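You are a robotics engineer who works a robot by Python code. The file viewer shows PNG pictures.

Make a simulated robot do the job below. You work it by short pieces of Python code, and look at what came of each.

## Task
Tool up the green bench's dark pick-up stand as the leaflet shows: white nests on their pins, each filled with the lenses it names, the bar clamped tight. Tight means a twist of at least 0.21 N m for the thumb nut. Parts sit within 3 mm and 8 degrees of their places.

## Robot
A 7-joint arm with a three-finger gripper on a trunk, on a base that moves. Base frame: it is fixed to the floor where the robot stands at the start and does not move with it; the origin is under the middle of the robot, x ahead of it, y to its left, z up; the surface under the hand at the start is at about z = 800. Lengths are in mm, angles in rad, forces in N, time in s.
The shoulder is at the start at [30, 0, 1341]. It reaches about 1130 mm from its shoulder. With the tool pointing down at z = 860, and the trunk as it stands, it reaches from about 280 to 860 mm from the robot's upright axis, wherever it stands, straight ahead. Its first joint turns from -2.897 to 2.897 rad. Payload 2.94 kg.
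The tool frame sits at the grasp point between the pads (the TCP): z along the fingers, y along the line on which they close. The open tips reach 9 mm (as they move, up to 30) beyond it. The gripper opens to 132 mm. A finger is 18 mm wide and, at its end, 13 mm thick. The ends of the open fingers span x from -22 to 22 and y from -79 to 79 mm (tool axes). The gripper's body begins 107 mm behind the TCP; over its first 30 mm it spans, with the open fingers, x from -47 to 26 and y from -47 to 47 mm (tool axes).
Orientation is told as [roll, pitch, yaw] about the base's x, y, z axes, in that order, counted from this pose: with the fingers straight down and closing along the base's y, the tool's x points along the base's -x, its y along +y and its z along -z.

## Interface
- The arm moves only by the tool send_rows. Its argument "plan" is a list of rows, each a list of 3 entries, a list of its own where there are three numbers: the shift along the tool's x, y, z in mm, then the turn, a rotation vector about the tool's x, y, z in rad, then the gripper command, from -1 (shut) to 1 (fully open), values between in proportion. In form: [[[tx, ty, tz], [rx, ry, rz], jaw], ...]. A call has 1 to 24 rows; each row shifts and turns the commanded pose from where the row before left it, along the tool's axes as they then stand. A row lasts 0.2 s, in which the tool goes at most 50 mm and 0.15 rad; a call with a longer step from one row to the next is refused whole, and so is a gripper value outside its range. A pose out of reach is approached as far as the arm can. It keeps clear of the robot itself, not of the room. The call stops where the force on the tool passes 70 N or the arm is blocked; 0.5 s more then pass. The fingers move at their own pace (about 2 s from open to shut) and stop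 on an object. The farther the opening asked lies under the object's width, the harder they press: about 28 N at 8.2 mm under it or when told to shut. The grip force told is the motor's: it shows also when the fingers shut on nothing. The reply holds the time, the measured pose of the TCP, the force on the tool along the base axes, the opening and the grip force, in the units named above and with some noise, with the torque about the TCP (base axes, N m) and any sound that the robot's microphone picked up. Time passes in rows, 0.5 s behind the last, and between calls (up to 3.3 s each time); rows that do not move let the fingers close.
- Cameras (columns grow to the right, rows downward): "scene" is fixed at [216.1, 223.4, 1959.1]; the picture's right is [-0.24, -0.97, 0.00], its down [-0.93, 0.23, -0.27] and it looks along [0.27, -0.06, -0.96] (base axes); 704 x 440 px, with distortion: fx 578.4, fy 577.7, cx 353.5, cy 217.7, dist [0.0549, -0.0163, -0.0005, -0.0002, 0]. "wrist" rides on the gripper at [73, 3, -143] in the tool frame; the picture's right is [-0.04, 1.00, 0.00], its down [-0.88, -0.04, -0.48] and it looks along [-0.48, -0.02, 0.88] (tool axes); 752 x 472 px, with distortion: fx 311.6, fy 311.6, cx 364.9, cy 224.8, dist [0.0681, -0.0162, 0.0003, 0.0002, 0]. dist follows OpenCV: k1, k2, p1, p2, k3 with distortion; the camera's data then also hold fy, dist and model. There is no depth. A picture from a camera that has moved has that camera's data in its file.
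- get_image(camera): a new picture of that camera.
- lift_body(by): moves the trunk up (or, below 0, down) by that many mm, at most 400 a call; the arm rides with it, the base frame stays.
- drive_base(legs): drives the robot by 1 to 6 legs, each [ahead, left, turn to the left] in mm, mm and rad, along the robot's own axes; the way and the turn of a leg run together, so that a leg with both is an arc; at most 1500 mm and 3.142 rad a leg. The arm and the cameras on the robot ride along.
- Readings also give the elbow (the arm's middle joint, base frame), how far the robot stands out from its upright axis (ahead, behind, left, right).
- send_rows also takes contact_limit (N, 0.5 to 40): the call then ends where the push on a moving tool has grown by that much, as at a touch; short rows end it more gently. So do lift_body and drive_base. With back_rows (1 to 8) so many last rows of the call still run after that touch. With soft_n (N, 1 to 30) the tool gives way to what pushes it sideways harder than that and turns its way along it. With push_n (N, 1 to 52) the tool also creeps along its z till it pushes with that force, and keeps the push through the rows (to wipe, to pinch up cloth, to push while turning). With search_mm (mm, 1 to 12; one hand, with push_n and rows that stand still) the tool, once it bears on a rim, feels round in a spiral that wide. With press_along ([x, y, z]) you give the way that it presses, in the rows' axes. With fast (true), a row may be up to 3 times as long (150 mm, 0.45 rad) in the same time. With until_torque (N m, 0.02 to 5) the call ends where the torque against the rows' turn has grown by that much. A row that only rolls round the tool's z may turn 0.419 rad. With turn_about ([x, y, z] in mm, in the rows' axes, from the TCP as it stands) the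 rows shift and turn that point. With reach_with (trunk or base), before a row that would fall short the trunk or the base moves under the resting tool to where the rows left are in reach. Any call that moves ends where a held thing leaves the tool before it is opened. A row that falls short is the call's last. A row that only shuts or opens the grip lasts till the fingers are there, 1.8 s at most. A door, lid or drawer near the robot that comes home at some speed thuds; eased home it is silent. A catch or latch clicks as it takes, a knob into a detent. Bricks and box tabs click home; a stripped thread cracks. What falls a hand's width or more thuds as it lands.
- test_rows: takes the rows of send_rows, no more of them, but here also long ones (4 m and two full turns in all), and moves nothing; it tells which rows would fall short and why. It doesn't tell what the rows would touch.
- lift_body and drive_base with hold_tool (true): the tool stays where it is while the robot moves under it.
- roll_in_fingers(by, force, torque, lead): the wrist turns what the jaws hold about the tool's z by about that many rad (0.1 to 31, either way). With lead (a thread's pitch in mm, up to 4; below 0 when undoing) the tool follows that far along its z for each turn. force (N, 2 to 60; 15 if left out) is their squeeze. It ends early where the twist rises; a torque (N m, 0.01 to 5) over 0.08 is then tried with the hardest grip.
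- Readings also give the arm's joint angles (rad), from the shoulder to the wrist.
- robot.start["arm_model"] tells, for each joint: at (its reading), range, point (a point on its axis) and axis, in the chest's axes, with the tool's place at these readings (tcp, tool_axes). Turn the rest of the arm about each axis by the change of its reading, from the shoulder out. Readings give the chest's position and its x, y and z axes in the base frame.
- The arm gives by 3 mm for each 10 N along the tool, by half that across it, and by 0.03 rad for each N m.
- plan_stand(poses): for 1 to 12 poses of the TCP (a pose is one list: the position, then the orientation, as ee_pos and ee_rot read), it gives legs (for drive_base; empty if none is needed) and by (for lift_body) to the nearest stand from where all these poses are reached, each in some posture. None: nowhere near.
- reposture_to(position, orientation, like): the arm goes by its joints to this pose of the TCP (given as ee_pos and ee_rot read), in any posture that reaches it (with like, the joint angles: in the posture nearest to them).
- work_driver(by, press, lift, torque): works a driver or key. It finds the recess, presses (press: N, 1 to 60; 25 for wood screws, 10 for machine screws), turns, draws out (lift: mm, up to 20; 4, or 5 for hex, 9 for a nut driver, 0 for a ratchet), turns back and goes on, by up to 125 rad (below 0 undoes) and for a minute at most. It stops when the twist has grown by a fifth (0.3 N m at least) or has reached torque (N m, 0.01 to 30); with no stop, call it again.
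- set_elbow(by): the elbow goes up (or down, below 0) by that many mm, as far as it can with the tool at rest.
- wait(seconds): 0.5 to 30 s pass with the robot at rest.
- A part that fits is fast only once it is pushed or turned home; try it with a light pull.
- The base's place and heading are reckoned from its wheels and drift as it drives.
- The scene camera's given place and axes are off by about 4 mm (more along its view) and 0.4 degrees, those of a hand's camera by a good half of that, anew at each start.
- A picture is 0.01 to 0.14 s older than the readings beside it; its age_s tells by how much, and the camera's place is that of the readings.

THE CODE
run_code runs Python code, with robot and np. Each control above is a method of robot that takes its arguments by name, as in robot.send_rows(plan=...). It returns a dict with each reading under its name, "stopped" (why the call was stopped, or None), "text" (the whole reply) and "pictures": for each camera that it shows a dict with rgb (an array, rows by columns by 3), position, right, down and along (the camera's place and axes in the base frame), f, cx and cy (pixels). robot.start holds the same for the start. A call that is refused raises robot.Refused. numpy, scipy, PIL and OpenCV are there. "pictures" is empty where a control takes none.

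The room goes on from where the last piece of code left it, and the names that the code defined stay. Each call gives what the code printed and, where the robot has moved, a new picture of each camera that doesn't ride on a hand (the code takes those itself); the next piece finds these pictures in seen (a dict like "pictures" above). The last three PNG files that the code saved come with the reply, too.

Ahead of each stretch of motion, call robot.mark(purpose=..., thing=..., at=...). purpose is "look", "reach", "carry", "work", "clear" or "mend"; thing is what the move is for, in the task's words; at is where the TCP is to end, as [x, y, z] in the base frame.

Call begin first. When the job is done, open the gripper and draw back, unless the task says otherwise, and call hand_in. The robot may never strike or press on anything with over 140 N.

Request:
begin()

```text
The code runs in /workdir/runs/start0.
time: 0.0
ee_pos: [487.5, -225.0, 1180.2]
ee_rot: [-0.001, 0.001, 0.0]
force: [-0.1, 0.1, -0.5]
wrist_torque: [0.01, -0.02, -0.03]
width: 131.9
finger_force: 0.0
joint angles: [0.459, 0.154, 0.431, 1.805, 0.002, 0.749, -0.461]
elbow: [202.5, -85.3, 1724.1]
trunk travel left (down, up): [-404.0, 136.0]
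robot x, y, heading: [0.3, -2.3, 0.004]
stands out: [553.0, 270.0, 272.0, 313.0]
chest position: [4.8, -0.5, 1340.2]
chest axes: [[1.0, 0.0, -0.0038], [0.0, 1.0, 0.0007], [0.0038, -0.0007, 1.0]]
at 0 s; pictures: scene
```

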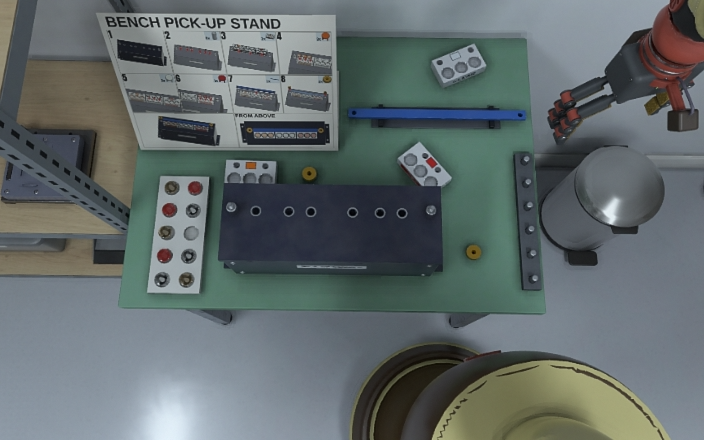

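```python
import numpy as np, cv2
from PIL import Image
print(robot.start.keys())
print(robot.start['text'] if 'text' in robot.start else '')
print(robot.start['arm_model'])
s=robot.get_image(camera='scene'); w=robot.get_image(camera='wrist')
print(s.keys()); print({k:v for k,v in s['pictures']['scene'].items() if k!='rgb'})
print({k:v for k,v in w['pictures']['wrist'].items() if k!='rgb'})
S=s['pictures']['scene'];W=w['pictures']['wrist']
Image.fromarray(S['rgb']).crop((90,0,350,160)).resize((1560,960),Image.LANCZOS).save('a.png')
Image.fromarray(S['rgb']).crop((110,20,570,330)).resize((1610,1085),Image.LANCZOS).save('b.png')
Image.fromarray(W['rgb']).resize((1504,944),Image.LANCZOS).save('c.png')
```

```text
dict_keys(['stopped', 'text', 'time', 'ee_pos', 'ee_rot', 'force', 'wrist_torque', 'width', 'finger_force', 'joint angles', 'elbow', 'trunk travel left (down, up)', 'robot x, y, heading', 'stands out', 'chest position', 'chest axes', 'pictures', 'arm_model'])
time: 0.0
ee_pos: [487.5, -225.0, 1180.2]
ee_rot: [-0.001, 0.001, 0.0]
force: [-0.1, 0.1, -0.5]
wrist_torque: [0.01, -0.02, -0.03]
width: 131.9
finger_force: 0.0
joint angles: [0.459, 0.154, 0.431, 1.805, 0.002, 0.749, -0.461]
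elbow: [202.5, -85.3, 1724.1]
trunk travel left (down, up): [-404.0, 136.0]
robot x, y, heading: [0.3, -2.3, 0.004]
stands out: [553.0, 270.0, 272.0, 313.0]
chest position: [4.8, -0.5, 1340.2]
chest axes: [[1.0, 0.0, -0.0038], [0.0, 1.0, 0.0007], [0.0038, -0.0007, 1.0]]
{'at': [0.45972, 0.15411, 0.43162, 1.80397, 0.00175, 0.74927, -0.46094], 'range': [[-2.86234, 2.86234], [-1.46608, 2.05949], [-0.45379, 1.65806], [0.03491, 2.56563], [-2.86234, 2.86234], [-2.00713, 2.00713], [-3.00197, 3.00197]], 'point': [[25.6, 0.8, -176.8], [24.9, 0.9, 1.2], [54.8, -14.2, 222.2], [196.0, -84.3, 386.2], [304.3, -137.8, 318.5], [476.9, -223.0, 114.2], [477.4, -223.1, 44.2]], 'axis': [[0.0038, -0.0007, -1.0], [0.4437, 0.8962, 0.0011], [0.4437, 0.8962, 0.0011], [0.4437, 0.8962, 0.0011], [0.6149, -0.3035, -0.7279], [0.4448, 0.8956, 0.0022], [0.0066, -0.0008, -1.0]], 'slides': [False, False, False, False, False, False, False], 'tcp': [478.7, -223.2, -153.8], 'tool_axes': [[-1.0, -0.0001, -0.0066], [-0.0001, 1.0, -0.0008], [0.0066, -0.0008, -1.0]]}
dict_keys(['stopped', 'text', 'taken', 'pictures'])
{'position': array([ 216.1,  223.4, 1959.1]), 'right': array([-0.2365, -0.9716,  0.    ]), 'down': array([-0.9346,  0.2275, -0.2734]), 'along': array([ 0.2657, -0.0647, -0.9619]), 'f': 578.4, 'cx': 353.5, 'cy': 217.7, 'fy': 577.7, 'dist': array([ 0.0549, -0.0163, -0.0005, -0.0002,  0.    ]), 'model': 'radial', 'age_s': 0.13}
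{'position': array([ 415.7, -221.1, 1323.4]), 'right': array([0.0433, 0.9991, 0.0011]), 'down': array([ 0.8797, -0.0387,  0.4739]), 'along': array([ 0.4735, -0.0195, -0.8805]), 'f': 311.6, 'cx': 364.9, 'cy': 224.8, 'fy': 311.6, 'dist': array([ 0.0681, -0.0162,  0.0003,  0.0002,  0.    ]), 'model': 'radial', 'age_s': 0.138}
at 0 s; pictures: a.png, b.png, c.png
```

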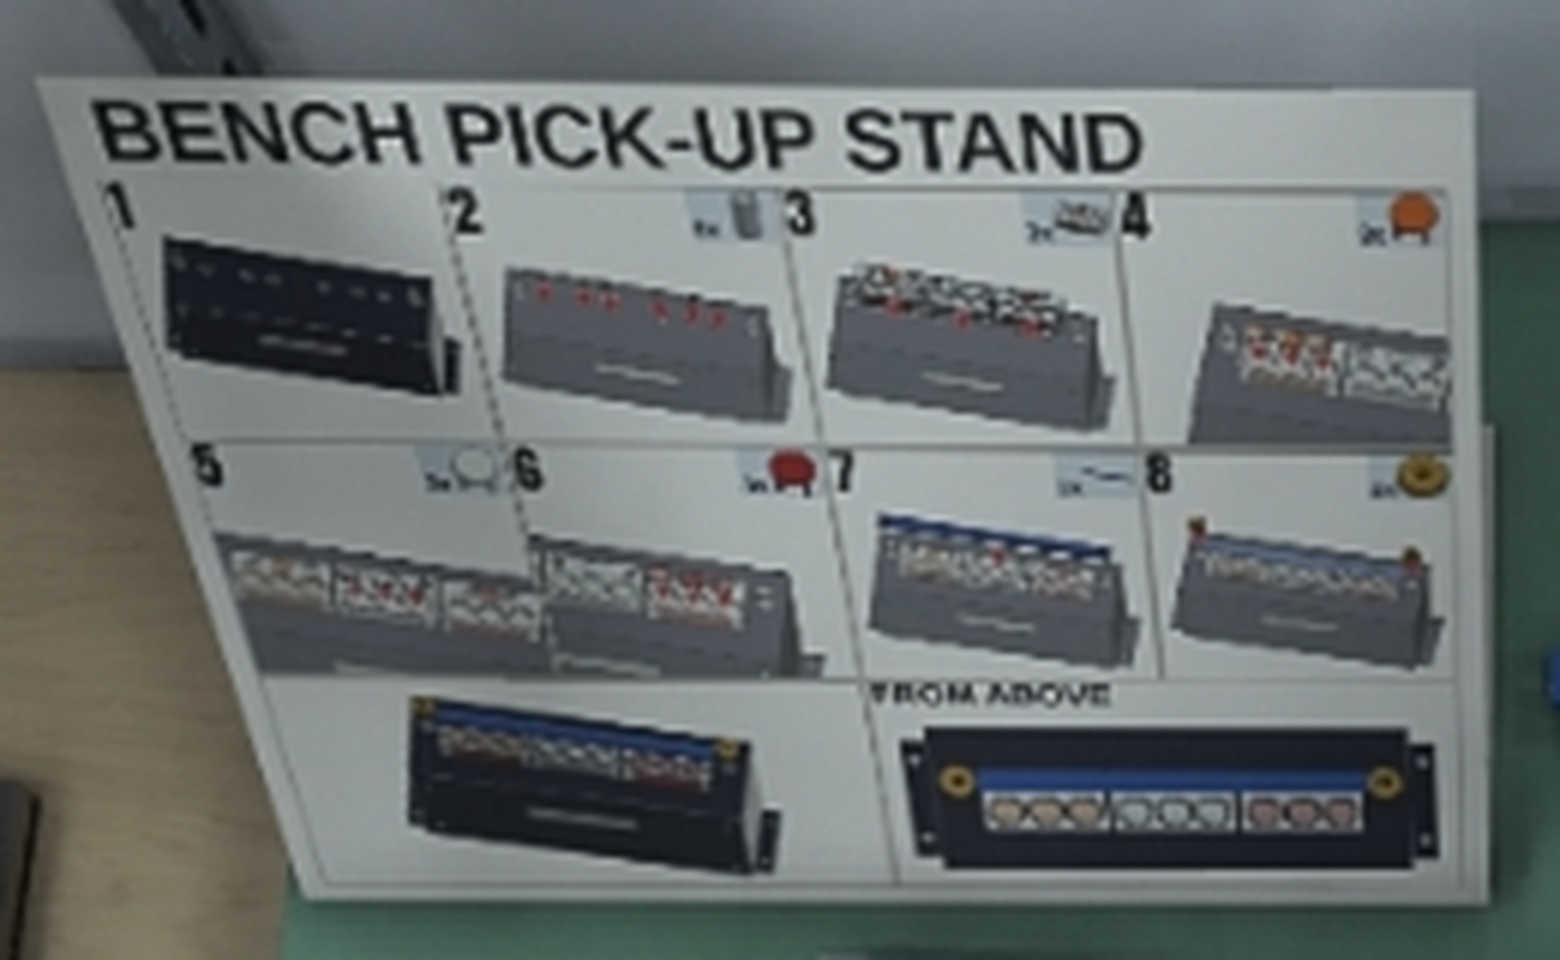

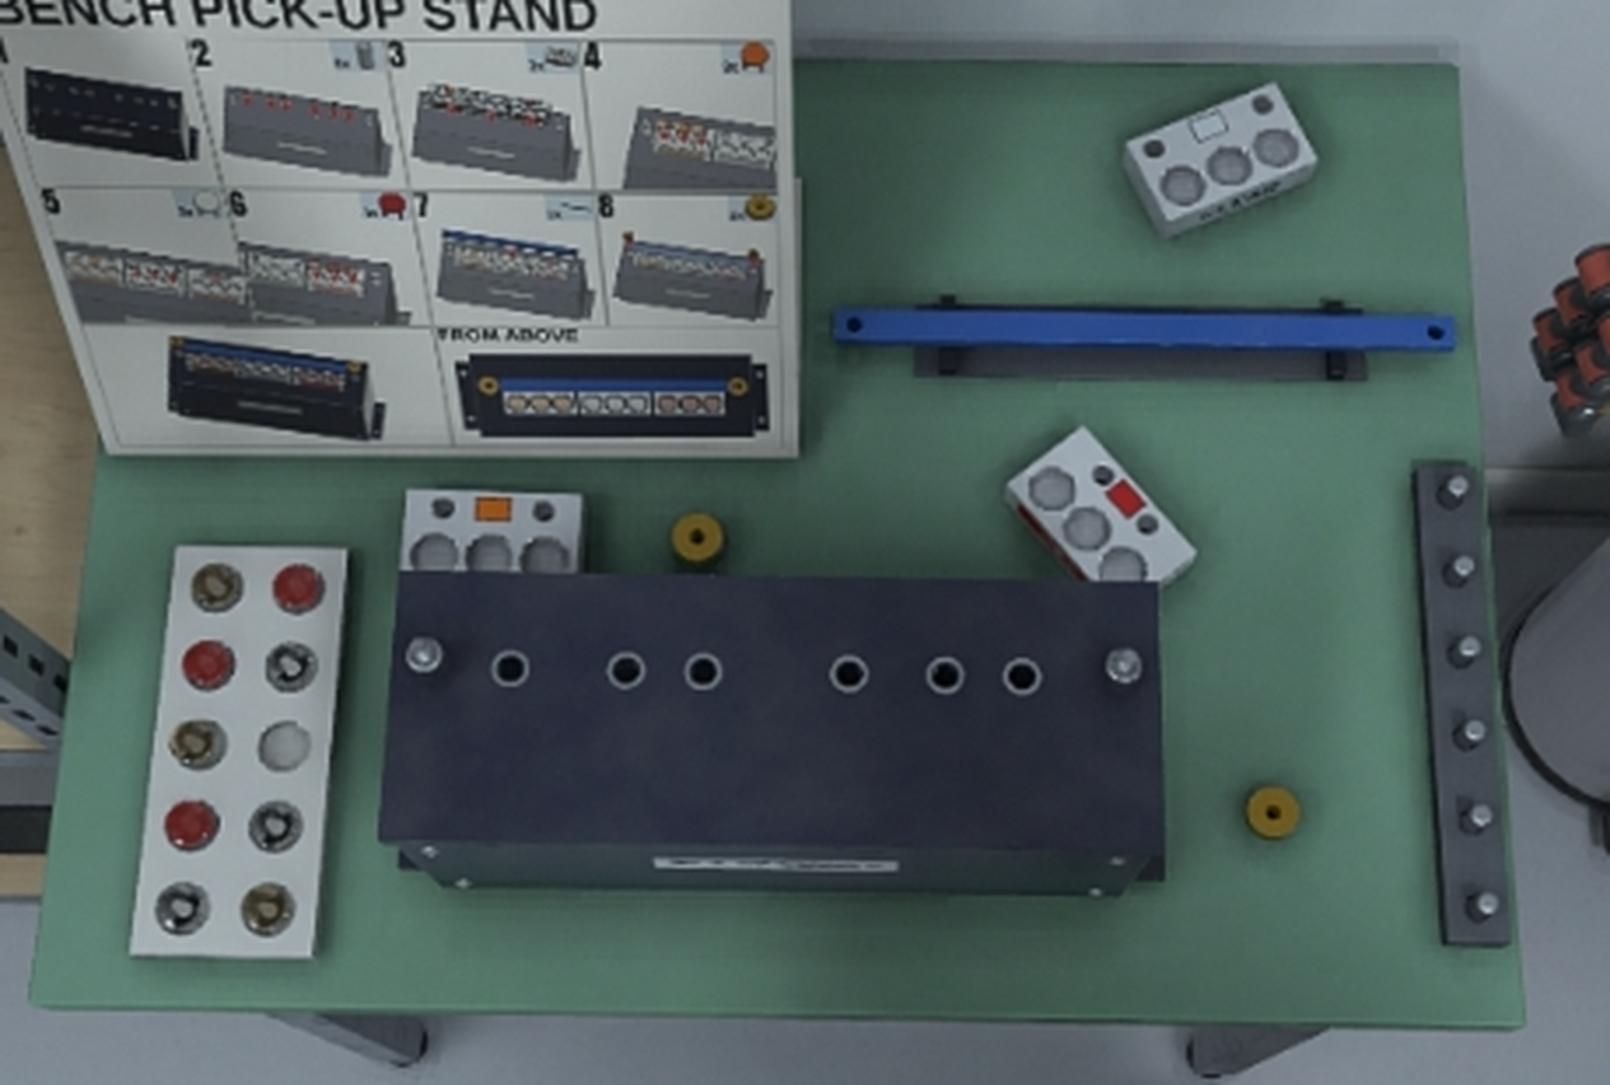

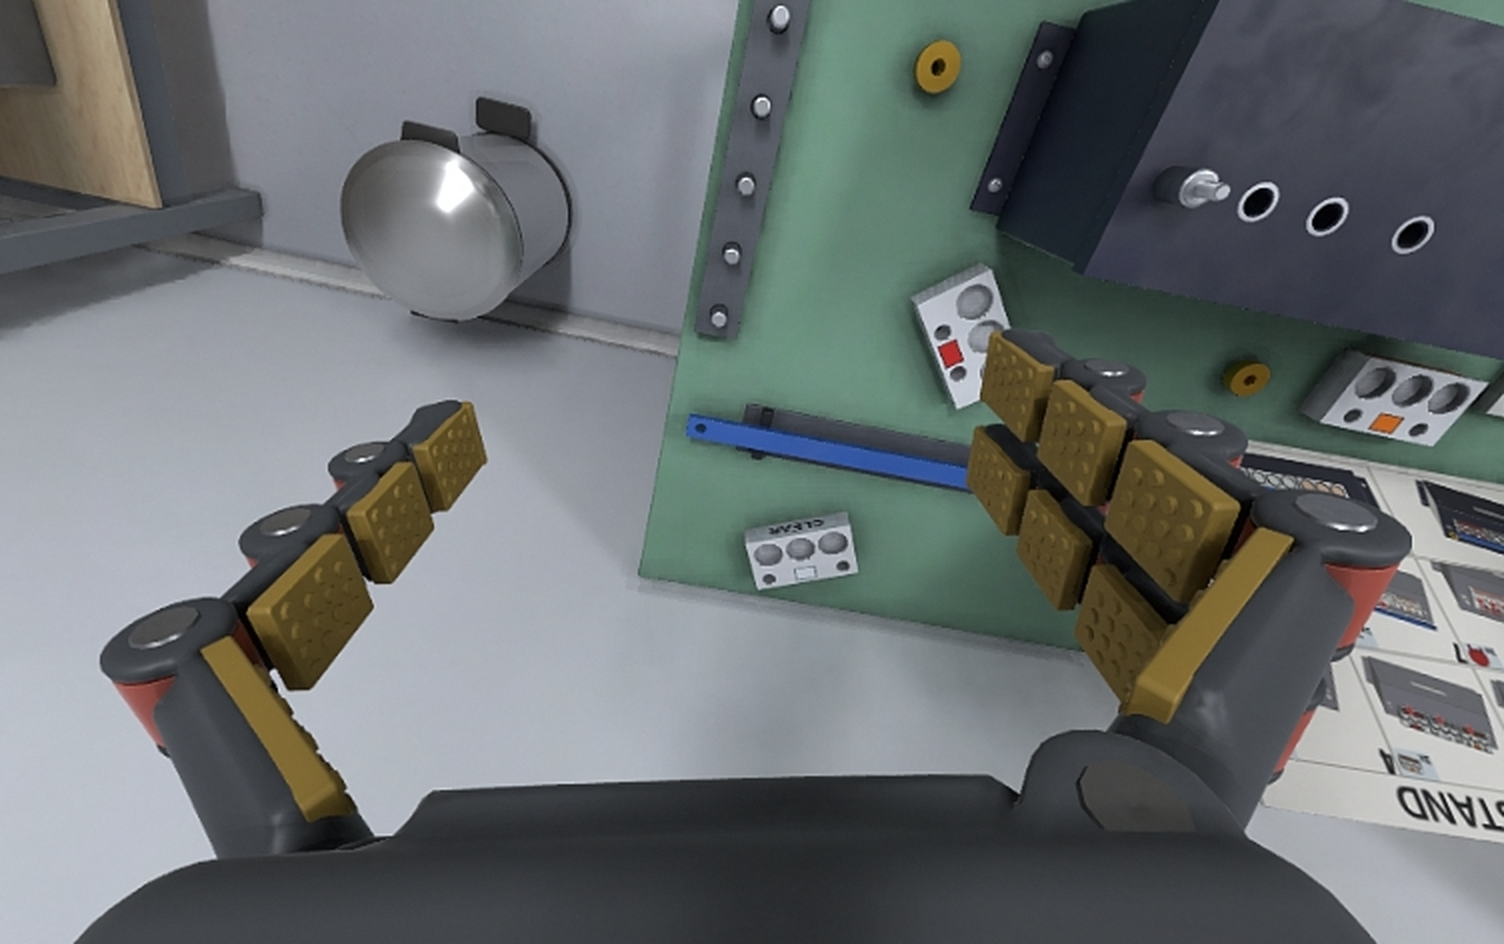

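```python
from scipy.spatial.transform import Rotation as Rot
def shot(cam,n=1):
    ps=[robot.get_image(camera=cam)['pictures'][cam] for _ in range(n)]
    P=dict(ps[-1]); P['rgb']=np.mean([p['rgb'].astype(float) for p in ps],0).round().astype(np.uint8)
    for k in ['position','right','down','along']:
        P[k]=np.mean([p[k] for p in ps],0)
    return P
def KD(P): return np.array([[P['f'],0,P['cx']],[0,P.get('fy',P['f']),P['cy']],[0,0,1.]]),np.array(P['dist'],float)
def RC(P):
    M=np.array([P['right'],P['down'],P['along']],float).T
    u,_,vt=np.linalg.svd(M); return u@vt
def ray(P,uv):
    K,D=KD(P); x=cv2.undistortPointsIter(np.array([[uv]],float),K,D,None,None,(3,50,1e-9))[0,0]
    d=RC(P)@np.array([x[0],x[1],1]); return np.array(P['position'],float),d/np.linalg.norm(d)
def onz(P,uv,z):
    o,d=ray(P,uv); return o+d*(z-o[2])/d[2]
def proj(P,X):
    K,D=KD(P); X=np.atleast_2d(np.array(X,float)); c=(X-P['position'])@RC(P)
    r=cv2.projectPoints(c.reshape(-1,1,3),np.zeros(3),np.zeros(3),K,D)[0][:,0]
    return r[0] if len(r)==1 else r
def tri(obs):
    A=np.zeros((3,3));b=np.zeros(3);rs=[]
    for P,uv in obs:
        o,d=ray(P,uv);M=np.eye(3)-np.outer(d,d);A+=M;b+=M@o;rs.append((M,o))
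    X=np.linalg.solve(A,b); return X,[round(float(np.linalg.norm(M@(X-o))),2) for M,o in rs]
def crop(P,box,sc,name,grid=0,pts=None):
    x0,y0,x1,y1=[int(v) for v in box]
    im=np.array(Image.fromarray(P['rgb']).crop((x0,y0,x1,y1)).resize((int((x1-x0)*sc),int((y1-y0)*sc)),Image.BICUBIC)).copy()
    if grid:
        for x in range((x0//grid+1)*grid,x1,grid):
            X=int((x-x0+.5)*sc); cv2.line(im,(X,0),(X,10),(255,255,0),1); cv2.putText(im,str(x),(X-12,22),0,0.4,(255,255,0),1)
        for y in range((y0//grid+1)*grid,y1,grid):
            Y=int((y-y0+.5)*sc); cv2.line(im,(0,Y),(10,Y),(255,255,0),1); cv2.putText(im,str(y),(12,Y+4),0,0.4,(255,255,0),1)
    if pts is not None:
        for p in np.atleast_2d(pts):
            cv2.circle(im,(int(round((p[0]-x0+.5)*sc)),int(round((p[1]-y0+.5)*sc))),1,(255,0,255),-1)
    if name: Image.fromarray(im).save(name)
    return im
np.set_printoptions(precision=2,suppress=True)
S0=shot('scene',12);W0=shot('wrist',8)
def sb(x,y): return ((x+.5)/3.5+110-.5,(y+.5)/3.5+20-.5)
def wb(x,y): return ((x+.5)/2-.5,(y+.5)/2-.5)
pairs={'pin1':((1457,486),(719,319)),'pin2':((1463,566),(732,256)),'pin3':((1469,647),(746,186)),'pin4':((1474,731),(762,106)),'pin5':((1480,816),(780,17)),
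'nutR':((1273,813),(938,67)),'nutL':((697,537),(1250,380)),'h6':((1022,676),(1258,202)),'h5':((945,675),(1327,216)),'h4':((849,674),(1412,235)),
'barR':((1436,332),(700,428)),'redlab':((1125,498),(950,354)),'amblab':((493,509),(1385,424)),'clrlab':((1208,126),(806,573)),'tablecorner':((1458,66),(640,574)),'standcorner':((1159,583),(1085,273)),'studR':((1124,664),(1222,192))}
for k,(a,b) in pairs.items():
    print(k,*tri([(S0,sb(*a)),(W0,wb(*b))]))
crop(S0,(140,165,225,300),8,'a.png',10)
crop(S0,(90,0,350,160),6,'b.png')
crop(W0,(330,0,752,310),3.6,'c.png',20)
```

```text
pin1 [ 568.15 -236.22  816.87] [3.36, 3.36]
pin2 [ 517.73 -222.85  820.63] [3.5, 3.5]
pin3 [ 468.35 -209.99  823.38] [3.74, 3.74]
pin4 [ 418.91 -196.93  824.52] [4.14, 4.14]
pin5 [ 370.4  -184.26  825.73] [4.16, 4.16]
nutR [402.34 -74.62 808.07] [4.05, 4.05]
nutL [647.76 214.87 808.67] [3.53, 3.53]
h6 [480.95  67.3  944.87] [3.45, 3.45]
h5 [490.79 106.26 945.04] [3.58, 3.58]
h4 [503.42 154.93 945.42] [3.23, 3.23]
barR [ 674.24 -260.55  802.26] [2.68, 2.68]
redlab [609.04 -41.49 813.79] [3.59, 3.59]
amblab [690.01 329.84 818.95] [3.53, 3.53]
clrlab [ 843.07 -160.83  810.18] [2.26, 2.26]
tablecorner [ 862.96 -341.76  778.29] [2.78, 2.78]
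standcorner [513.71 -15.94 944.82] [3.1, 3.1]
studR [467.5   21.26 980.06] [1.58, 1.58]
at 0 s; pictures: a.png, b.png, c.png
```

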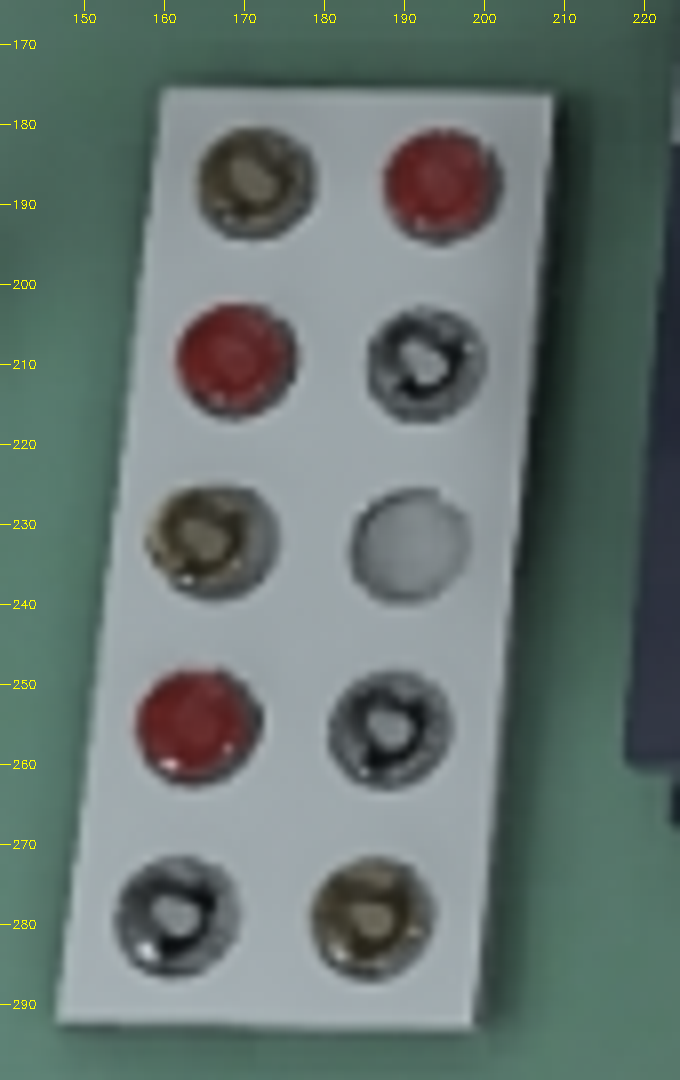

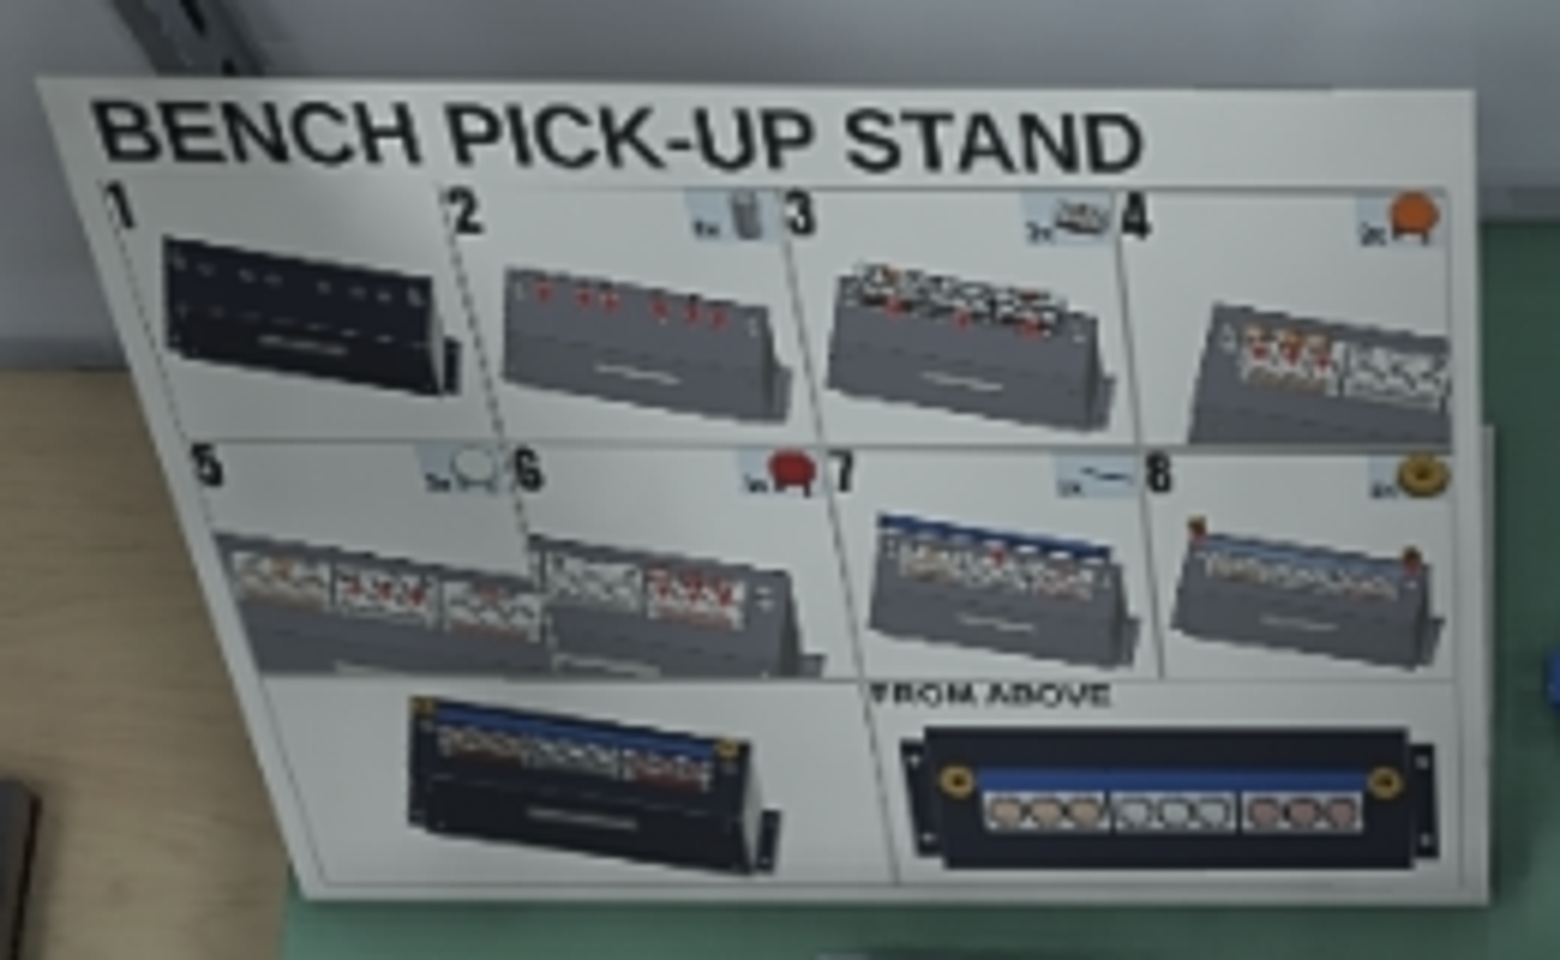

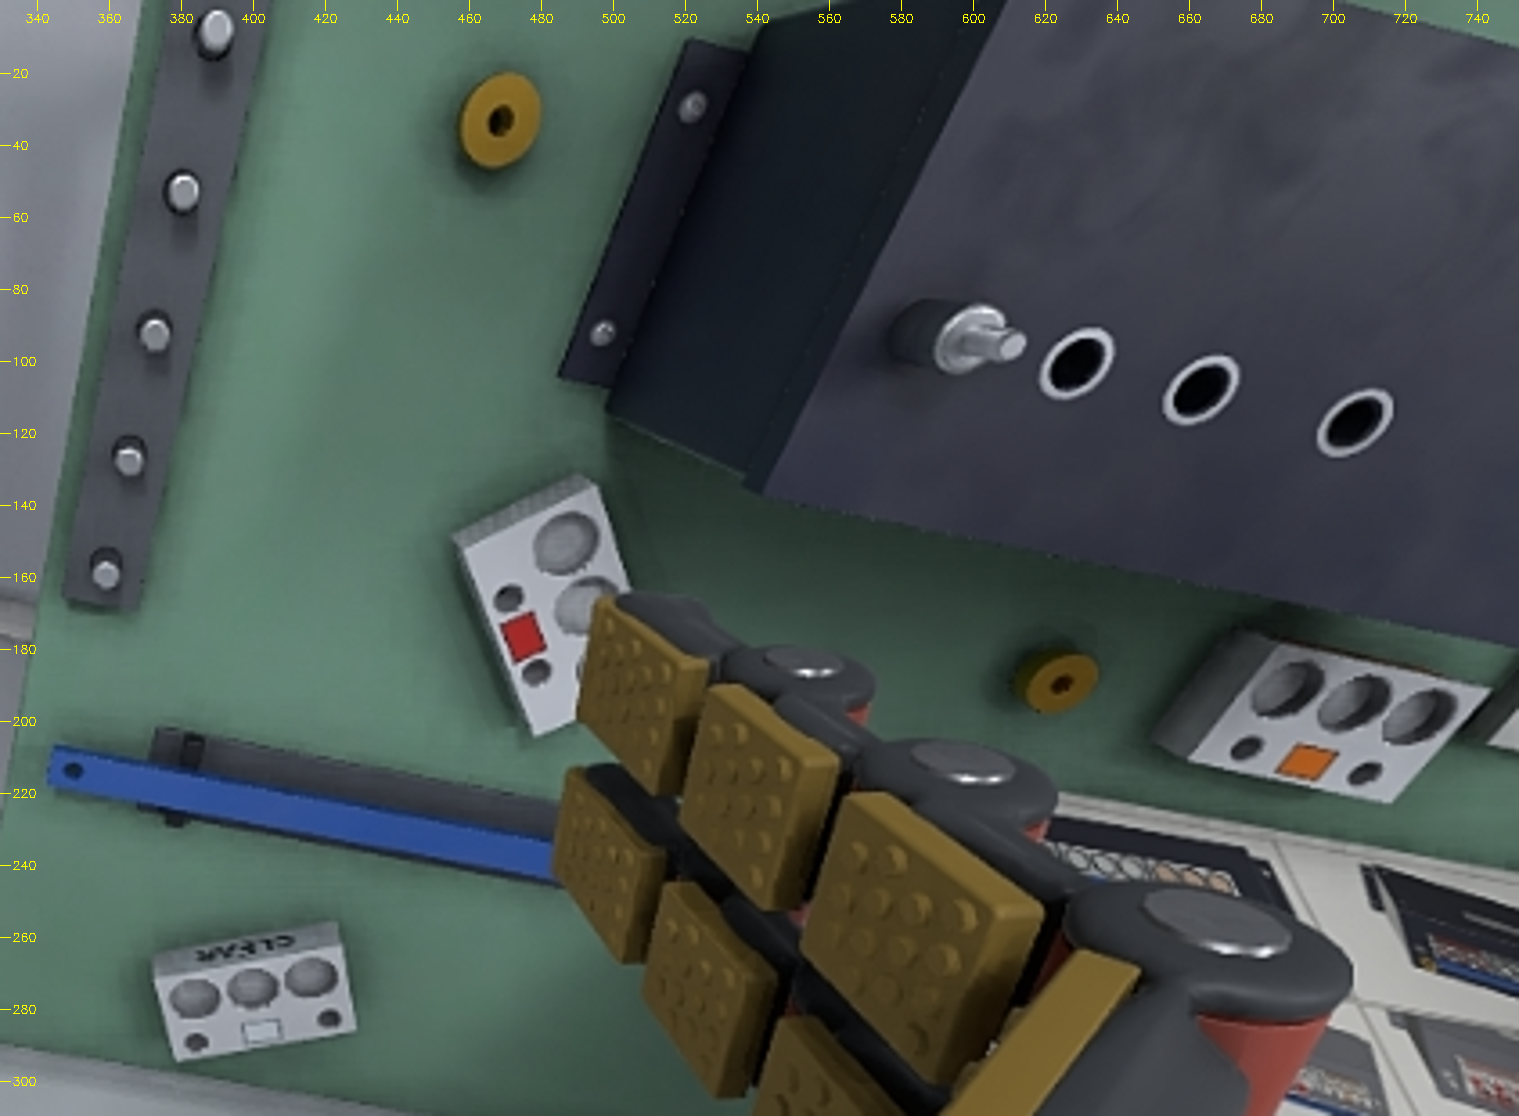

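```python
R0=np.diag([-1.,1,-1])
def Rof(rpy): return Rot.from_euler('xyz',rpy).as_matrix()@R0
def rpyof(R): return Rot.from_matrix(R@R0.T).as_euler('xyz')
hs=[(510,668),(626,670),(703,671),(849,674),(945,675),(1022,676)]
H0=np.array([onz(S0,sb(*h),945) for h in hs]); print(H0, np.linalg.norm(np.diff(H0,axis=0),axis=1))
d=H0[0]-H0[-1]; YB=np.arctan2(d[1],d[0])-np.pi/2; print('yaw',YB)
U=np.array([np.cos(YB),np.sin(YB),0]);V=np.array([-np.sin(YB),np.cos(YB),0]);Z=np.array([0,0,1.])
def B(X): X=np.array(X); return np.stack([X@U,X@V,X[...,2]],-1)
for k,(p,z) in {'standBL':((399,571),945),'standBR':((1159,583),945),'standFL':((379,840),945),'standFR':((1165,850),945),'studL':((424,654),982),'studR':((1124,664),982),'h1':(hs[0],945),'h6':(hs[5],945),
 'ambBL':((406,489),830),'ambBR':((583,494),830),'ambh1':((442,508),830),'ambh2':((543,511),830),'ambp2':((490,556),830),'redh1':((1102,475),830),'redh2':((1147,524),830),'redp2':((1086,527),830),'redc1':((1083,427),830),'redc2':((1196,551),830),'redc3':((1006,490),830),
 'clrh1':((1154,148),830),'clrh2':((1262,104),830),'clrp2':((1229,165),830),'nutL':((697,537),812),'nutR':((1273,813),812),'barL':((854,325),825),'barR':((1436,332),825),'leafBL':((108,455),800),'leafBR':((797,457),800),'tray1':((176,547),830),'tray2':((348,549),830),'tray3':((131,954),830),'tray4':((312,957),830),'pin1':((1457,486),830),'pin6':((1487,904),830)}.items():
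    X=onz(S0,sb(*p),z); print(k,X,B(X),round(np.hypot(*X[:2])))
for ps in [[[830,-160,830,0,0,YB+np.pi/2+0.4]],[[830,-160,830,0,0,YB-np.pi/2+0.4]],[[690,510,840,0,0,YB-np.pi/2]],[[320,-170,840,0,0,YB]]]:
    print(robot.plan_stand(poses=ps)['text'])
```

```text
[[551.86 326.11 945.  ]
 [536.52 267.63 945.  ]
 [526.5  228.72 945.  ]
 [506.89 155.02 945.  ]
 [494.5  106.46 945.  ]
 [484.47  67.56 945.  ]] [60.46 40.18 76.26 50.12 40.17]
yaw -0.25498336131670607
standBL [618.23 372.59 945.  ] [504.26 516.48 945.  ] 722
standBR [516.88 -15.92 945.  ] [504.18 114.97 945.  ] 517
standFL [477.72 408.08 945.  ] [359.35 515.39 945.  ] 628
standFR [378.    20.85 945.  ] [360.52 115.52 945.  ] 379
studL [557.02 362.86 982.  ] [447.49 491.62 982.  ] 665
studR [468.62  21.78 982.  ] [447.98 139.27 982.  ] 469
h1 [551.86 326.11 945.  ] [451.76 454.76 945.  ] 641
h6 [484.47  67.56 945.  ] [451.76 187.57 945.  ] 489
ambBL [713.74 376.24 830.  ] [595.77 544.1  830.  ] 807
ambBR [686.01 274.79 830.  ] [594.52 438.94 830.  ] 739
ambh1 [696.87 357.75 830.  ] [584.11 521.95 830.  ] 783
ambh2 [680.99 300.02 830.  ] [583.3  462.09 830.  ] 744
ambp2 [660.51 335.91 830.  ] [554.43 491.65 830.  ] 741
redh1 [624.63 -28.82 830.  ] [611.71 129.66 830.  ] 625
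redh2 [588.25 -46.34 830.  ] [580.92 103.53 830.  ] 590
redp2 [595.01 -10.76 830.  ] [578.49 139.67 830.  ] 595
redc1 [657.18 -26.02 830.  ] [642.49 140.58 830.  ] 658
redc2 [565.02 -69.73 830.  ] [564.34  75.04 830.  ] 569
redc3 [628.98  29.29 830.  ] [601.26 186.99 830.  ] 630
clrh1 [ 827.82 -118.67  830.  ] [830.98  93.97 830.  ] 836
clrh2 [ 841.2  -192.66  830.  ] [862.59  25.75 830.  ] 863
clrp2 [ 805.17 -160.64  830.  ] [819.66  47.64 830.  ] 821
nutL [650.27 214.64 812.  ] [575.1  371.71 812.  ] 685
nutR [405.52 -72.28 812.  ] [410.64  32.34 812.  ] 412
barL [757.48  91.28 825.  ] [709.96 279.39 825.  ] 763
barR [ 667.97 -252.13  825.  ] [709.97 -75.5  825.  ] 714
leafBL [790.98 552.07 800.  ] [626.16 733.73 800.  ] 965
leafBR [691.39 143.46 800.  ] [632.85 313.21 800.  ] 706
tray1 [709.1  513.49 830.  ] [556.65 675.74 830.  ] 875
tray2 [684.37 416.11 830.  ] [557.29 575.28 830.  ] 801
tray3 [476.29 572.95 830.  ] [316.37 674.56 830.  ] 745
tray4 [450.69 476.46 830.  ] [315.94 574.73 830.  ] 656
pin1 [ 567.58 -231.16  830.  ] [607.53 -80.53 830.  ] 613
pin6 [ 324.54 -168.26  830.  ] [356.48 -80.96 830.  ] 366
legs: [[225.0, 225.0, 0.0]]
by: 0.0
legs: [[225.0, 225.0, 0.0]]
by: 0.0
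legs: [[150.0, 150.0, 0.0]]
by: 0.0
legs: []
by: 0.0
at 0 s; pictures: scene
```

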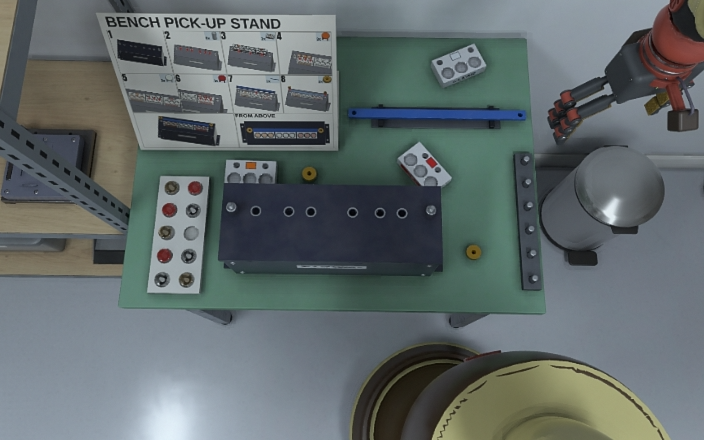

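```python
from scipy.spatial.transform import Slerp
last=robot.start
def pose(r=None):
    r=r or last; return np.array(r['ee_pos'],float),Rof(r['ee_rot'])
def Ry_(yaw): return Rof([0,0,yaw])
def BW(u,v,z): return u*U+v*V+z*Z
def step(p0,Ra,p1,Rb,j):
    return [[float(x) for x in Ra.T@(p1-p0)],[float(x) for x in Rot.from_matrix(Ra.T@Rb).as_rotvec()],float(j)]
def testp(ps):
    p,R=pose(); rows=[]
    for q,Q in ps:
        q=np.array(q,float); rows.append(step(p,R,q,Q,0)); p,R=q,Q
    return robot.test_rows(plan=rows)['text']
for nm,q,y in [('clear',[820,-160,835],YB+0.43-np.pi/2),('clear',[820,-160,835],YB+0.43+np.pi/2),('lens',[682,495,845],YB-np.pi/2),('lens',[682,495,845],YB+np.pi/2),('lens',[682,495,845],YB),('lens',[682,495,1020],YB+np.pi/2),('clear',[820,-160,1000],YB+0.43+np.pi/2),('pin6',[324,-168,840],YB),('amb',[676,332,835],YB+np.pi/2)]:
    print(nm,round(y,2),testp([(q,Ry_(y))]));print()
```

```text
clear -1.4 every row is in reach

clear 1.75 every row is in reach

lens -1.83 every row is in reach

lens 1.32 every row is in reach

lens -0.25 every row is in reach

lens 1.32 every row is in reach

clear 1.75 every row is in reach

pin6 -0.25 every row is in reach

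amb 1.32 every row is in reach
at 0 s; pictures: scene
```

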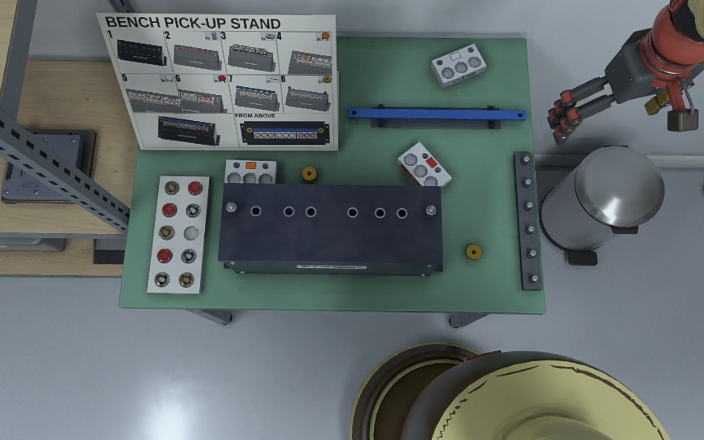

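```python
JAW=1.0
def jw(w): return float(np.clip(w/66.-1,-1,1))
cmd=[*pose()]
LOG=[]
def brief(r):
    p,R=pose(r)
    print('t',r['time'],'pos',p,'B',B(p),'rot',np.round(r['ee_rot'],3).tolist(),'F',r['force'],'T',r['wrist_torque'],'w',r['width'],'ff',r['finger_force'],'stop',r['stopped'])
    extra=[l for l in r['text'].split('\n') if l.split(':')[0] not in ('time','ee_pos','ee_rot','force','wrist_torque','width','finger_force','joint angles','elbow','trunk travel left (down, up)','robot x, y, heading','stands out','chest position','chest axes')]
    if extra: print('   ',extra)
def send(rows,quiet=False,**kw):
    global last
    r=robot.send_rows(plan=rows,**kw); last=r; LOG.append(r)
    if not quiet: brief(r)
    return r
def path(wps,p0,Ra,vmax=42,wmax=0.13,rad=45,acc=14):
    # wps: list of (pos, R or None); returns sampled poses with rounded corners and eased ends
    P=[np.array(p0,float)];Rs=[Ra]
    for q,Q in wps: P.append(np.array(q,float)); Rs.append(Rs[-1] if Q is None else Q)
    L=[max(np.linalg.norm(P[i+1]-P[i]),Rot.from_matrix(Rs[i].T@Rs[i+1]).magnitude()*vmax/wmax,1e-3) for i in range(len(P)-1)]
    s=np.r_[0,np.cumsum(L)]; sl=Slerp(s,Rot.from_matrix(Rs)); PA=np.array(P)
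    lin=lambda t:np.array([np.interp(t,s,PA[:,k]) for k in range(3)])
    def at(t):
        for i in range(1,len(P)-1):
            r=min(rad,L[i-1]*.5,L[i]*.5)
            if abs(t-s[i])<r:
                a=(t-s[i]+r)/(2*r); return (1-a)**2*lin(s[i]-r)+2*a*(1-a)*P[i]+a*a*lin(s[i]+r)
        return lin(t)
    n=1
    while True:
        v=np.array([min(vmax,acc*(i+1),acc*(n-i)) for i in range(n)],float)
        if v.sum()>=s[-1]: break
        n+=1
    ts=np.minimum(np.cumsum(v)/v.sum()*s[-1],s[-1])
    return [(at(t),sl(t).as_matrix()) for t in ts]
def go(wps,w=None,w_from=0,hold=0,src='meas',pk={},**kw):
    global JAW
    p,R=pose() if src=='meas' else cmd
    ps=path(wps,p,R,**pk); rows=[]
    for i,(q,Q) in enumerate(ps):
        if w is not None and i>=w_from: JAW=jw(w)
        rows.append(step(p,R,q,Q,JAW)); p,R=q,Q
    rows+=[[[0,0,0],[0,0,0],JAW]]*hold
    nc=-(-len(rows)//24); k=-(-len(rows)//nc)
    for i in range(0,len(rows),k):
        r=send(rows[i:i+k],quiet=i+k<len(rows),**kw)
        if r['stopped']:
            if i+k<len(rows): brief(r)
            break
    cmd[:]=[p,R]
    return r
VIEWS={}
def view(name,n=4):
    P=shot('wrist',n); P['tp'],P['tR']=pose(); P['w']=last['width']; VIEWS[name]=P; return P
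W0['tp'],W0['tR']=pose(robot.start); VIEWS['w0']=W0
def full(P,name,sc=2): crop(P,(0,0,P['rgb'].shape[1],P['rgb'].shape[0]),sc,name,50)
robot.mark(purpose='reach',thing='first pin',at=[568,-232,850])
go([([568,-232,960],Ry_(YB))],w=36,hold=2)
P=view('p1a'); full(P,'a.png')
S1=shot('scene',4); crop(S1,(470,40,704,300),4,'b.png',20)
```

```text
t 3.2 pos [ 567.5 -231.9  963.5] B [607.64 -81.26 963.5 ] rot [-0.002, 0.0, -0.254] F [-0.6, 0.0, 0.3] T [-0.02, -0.01, 0.0] w 35.7 ff 0.0 stop None
    ['mean force: [0.15, -0.1, -0.1]', "joints allow a turn about the tool's z of: [3.142, -2.793]"]
at 3 s; pictures: scene, a.png, b.png
```

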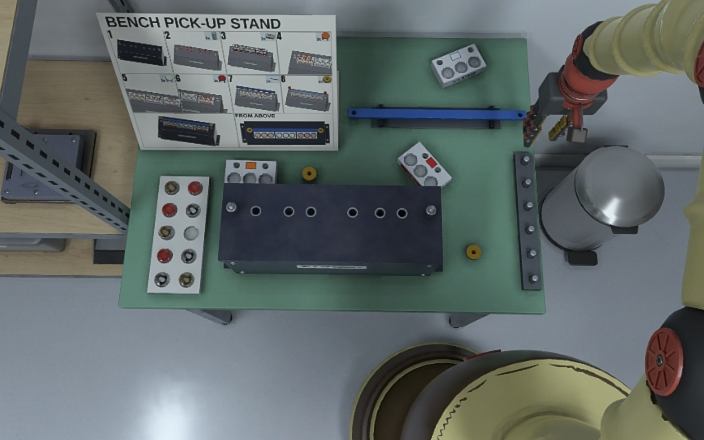

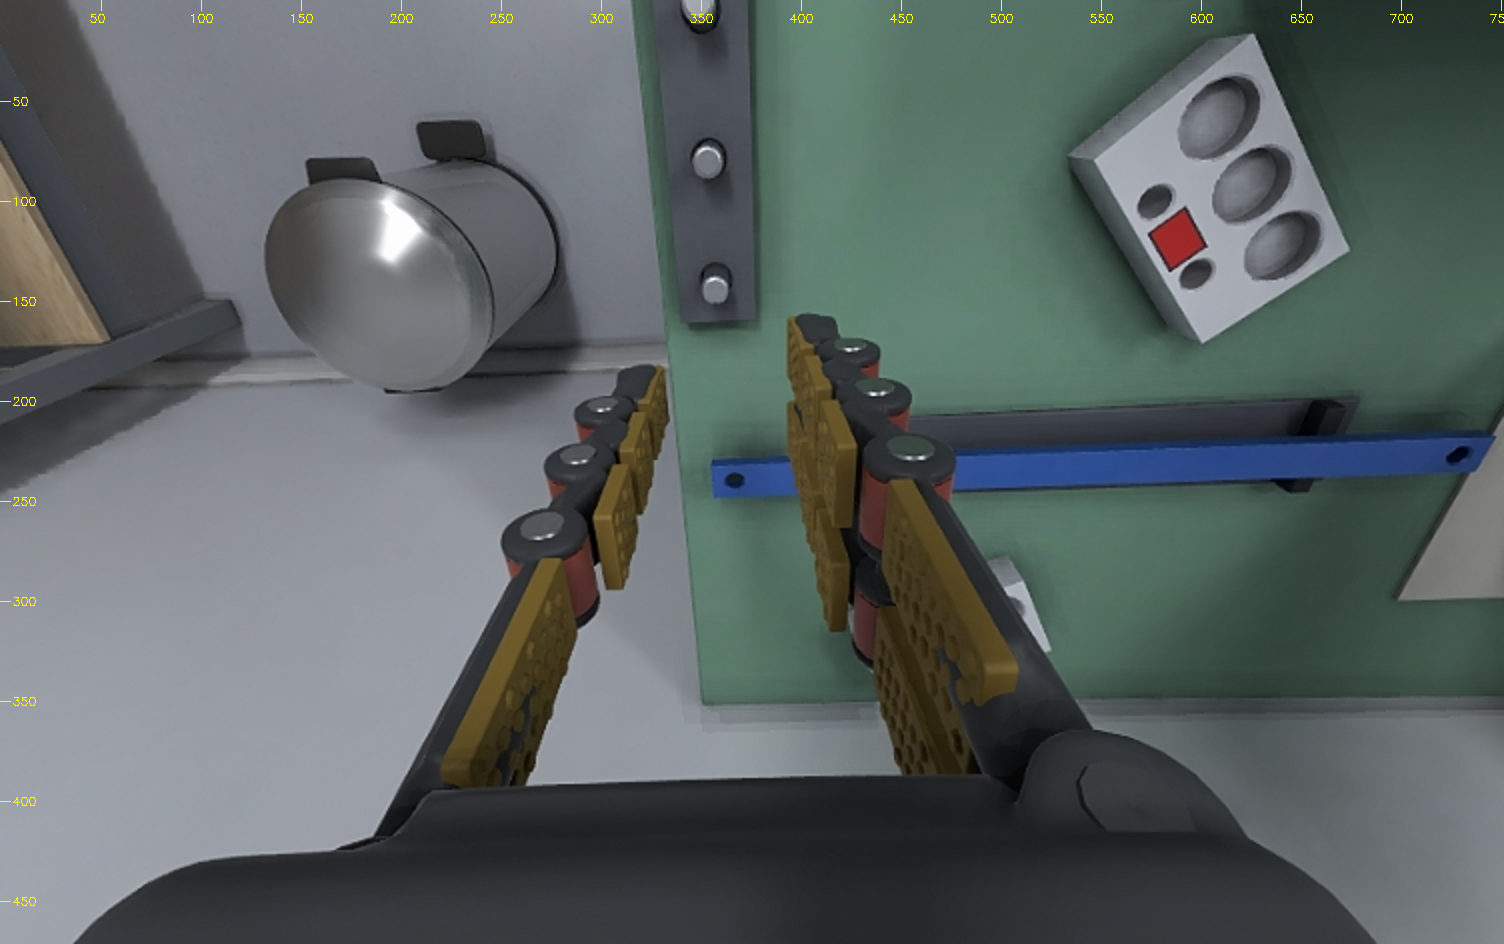

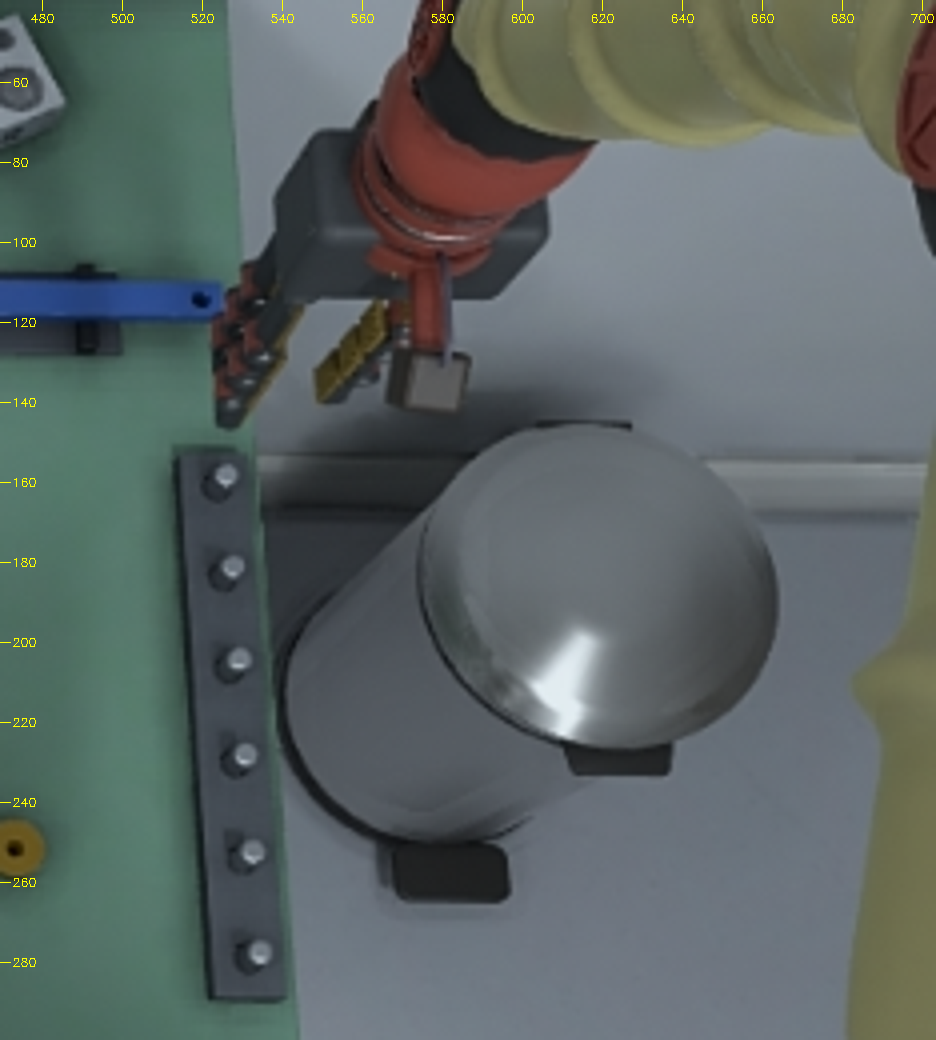

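```python
P=VIEWS['p1a']
crop(P,(290,0,450,230),6,'a.png',10)
crop(P,(520,0,752,260),5,'b.png',10)
print('cam in tool',P['tR'].T@(P['position']-P['tp']),np.round(P['tR'].T@RC(P),4).tolist())
print('cam in tool',W0['tR'].T@(W0['position']-W0['tp']),np.round(W0['tR'].T@RC(W0),4).tolist())
def ontool(P,uv,ax,val):
    o,d=ray(P,uv); o=P['tR'].T@(o-P['tp']); d=P['tR'].T@d; return o+d*(val-o[ax])/d[ax]
print(ontool(P,wb(661,367),0,9),ontool(P,wb(792,318),0,22))
print(ontool(W0,wb(468,403),0,9),ontool(W0,wb(993,333),0,22))
print(ontool(W0,wb(470,403),1,-66),ontool(W0,wb(487,462),1,-66),ontool(W0,wb(990,334),1,66),ontool(W0,wb(981,400),1,66),ontool(W0,wb(974,428),1,66),ontool(W0,wb(968,488),1,66))
```

```text
cam in tool [  71.55    2.32 -142.9 ] [[-0.0429, -0.8794, -0.4742], [0.9991, -0.0381, -0.0196], [-0.0009, -0.4746, 0.8802]]
cam in tool [  71.94    3.76 -143.13] [[-0.0433, -0.8792, -0.4744], [0.9991, -0.0391, -0.0186], [-0.0022, -0.4748, 0.8801]]
[  9.   -19.94  24.59] [22.   17.06 23.1 ]
[  9.   -65.77   4.55] [22.   65.04  3.55]
[  8.31 -66.     6.11] [ -9.6 -66.    6.8] [20.44 66.    7.49] [ 3.24 66.    6.28] [-5.59 66.    7.8 ] [-23.02  66.     5.47]
at 3 s; pictures: a.png, b.png
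```

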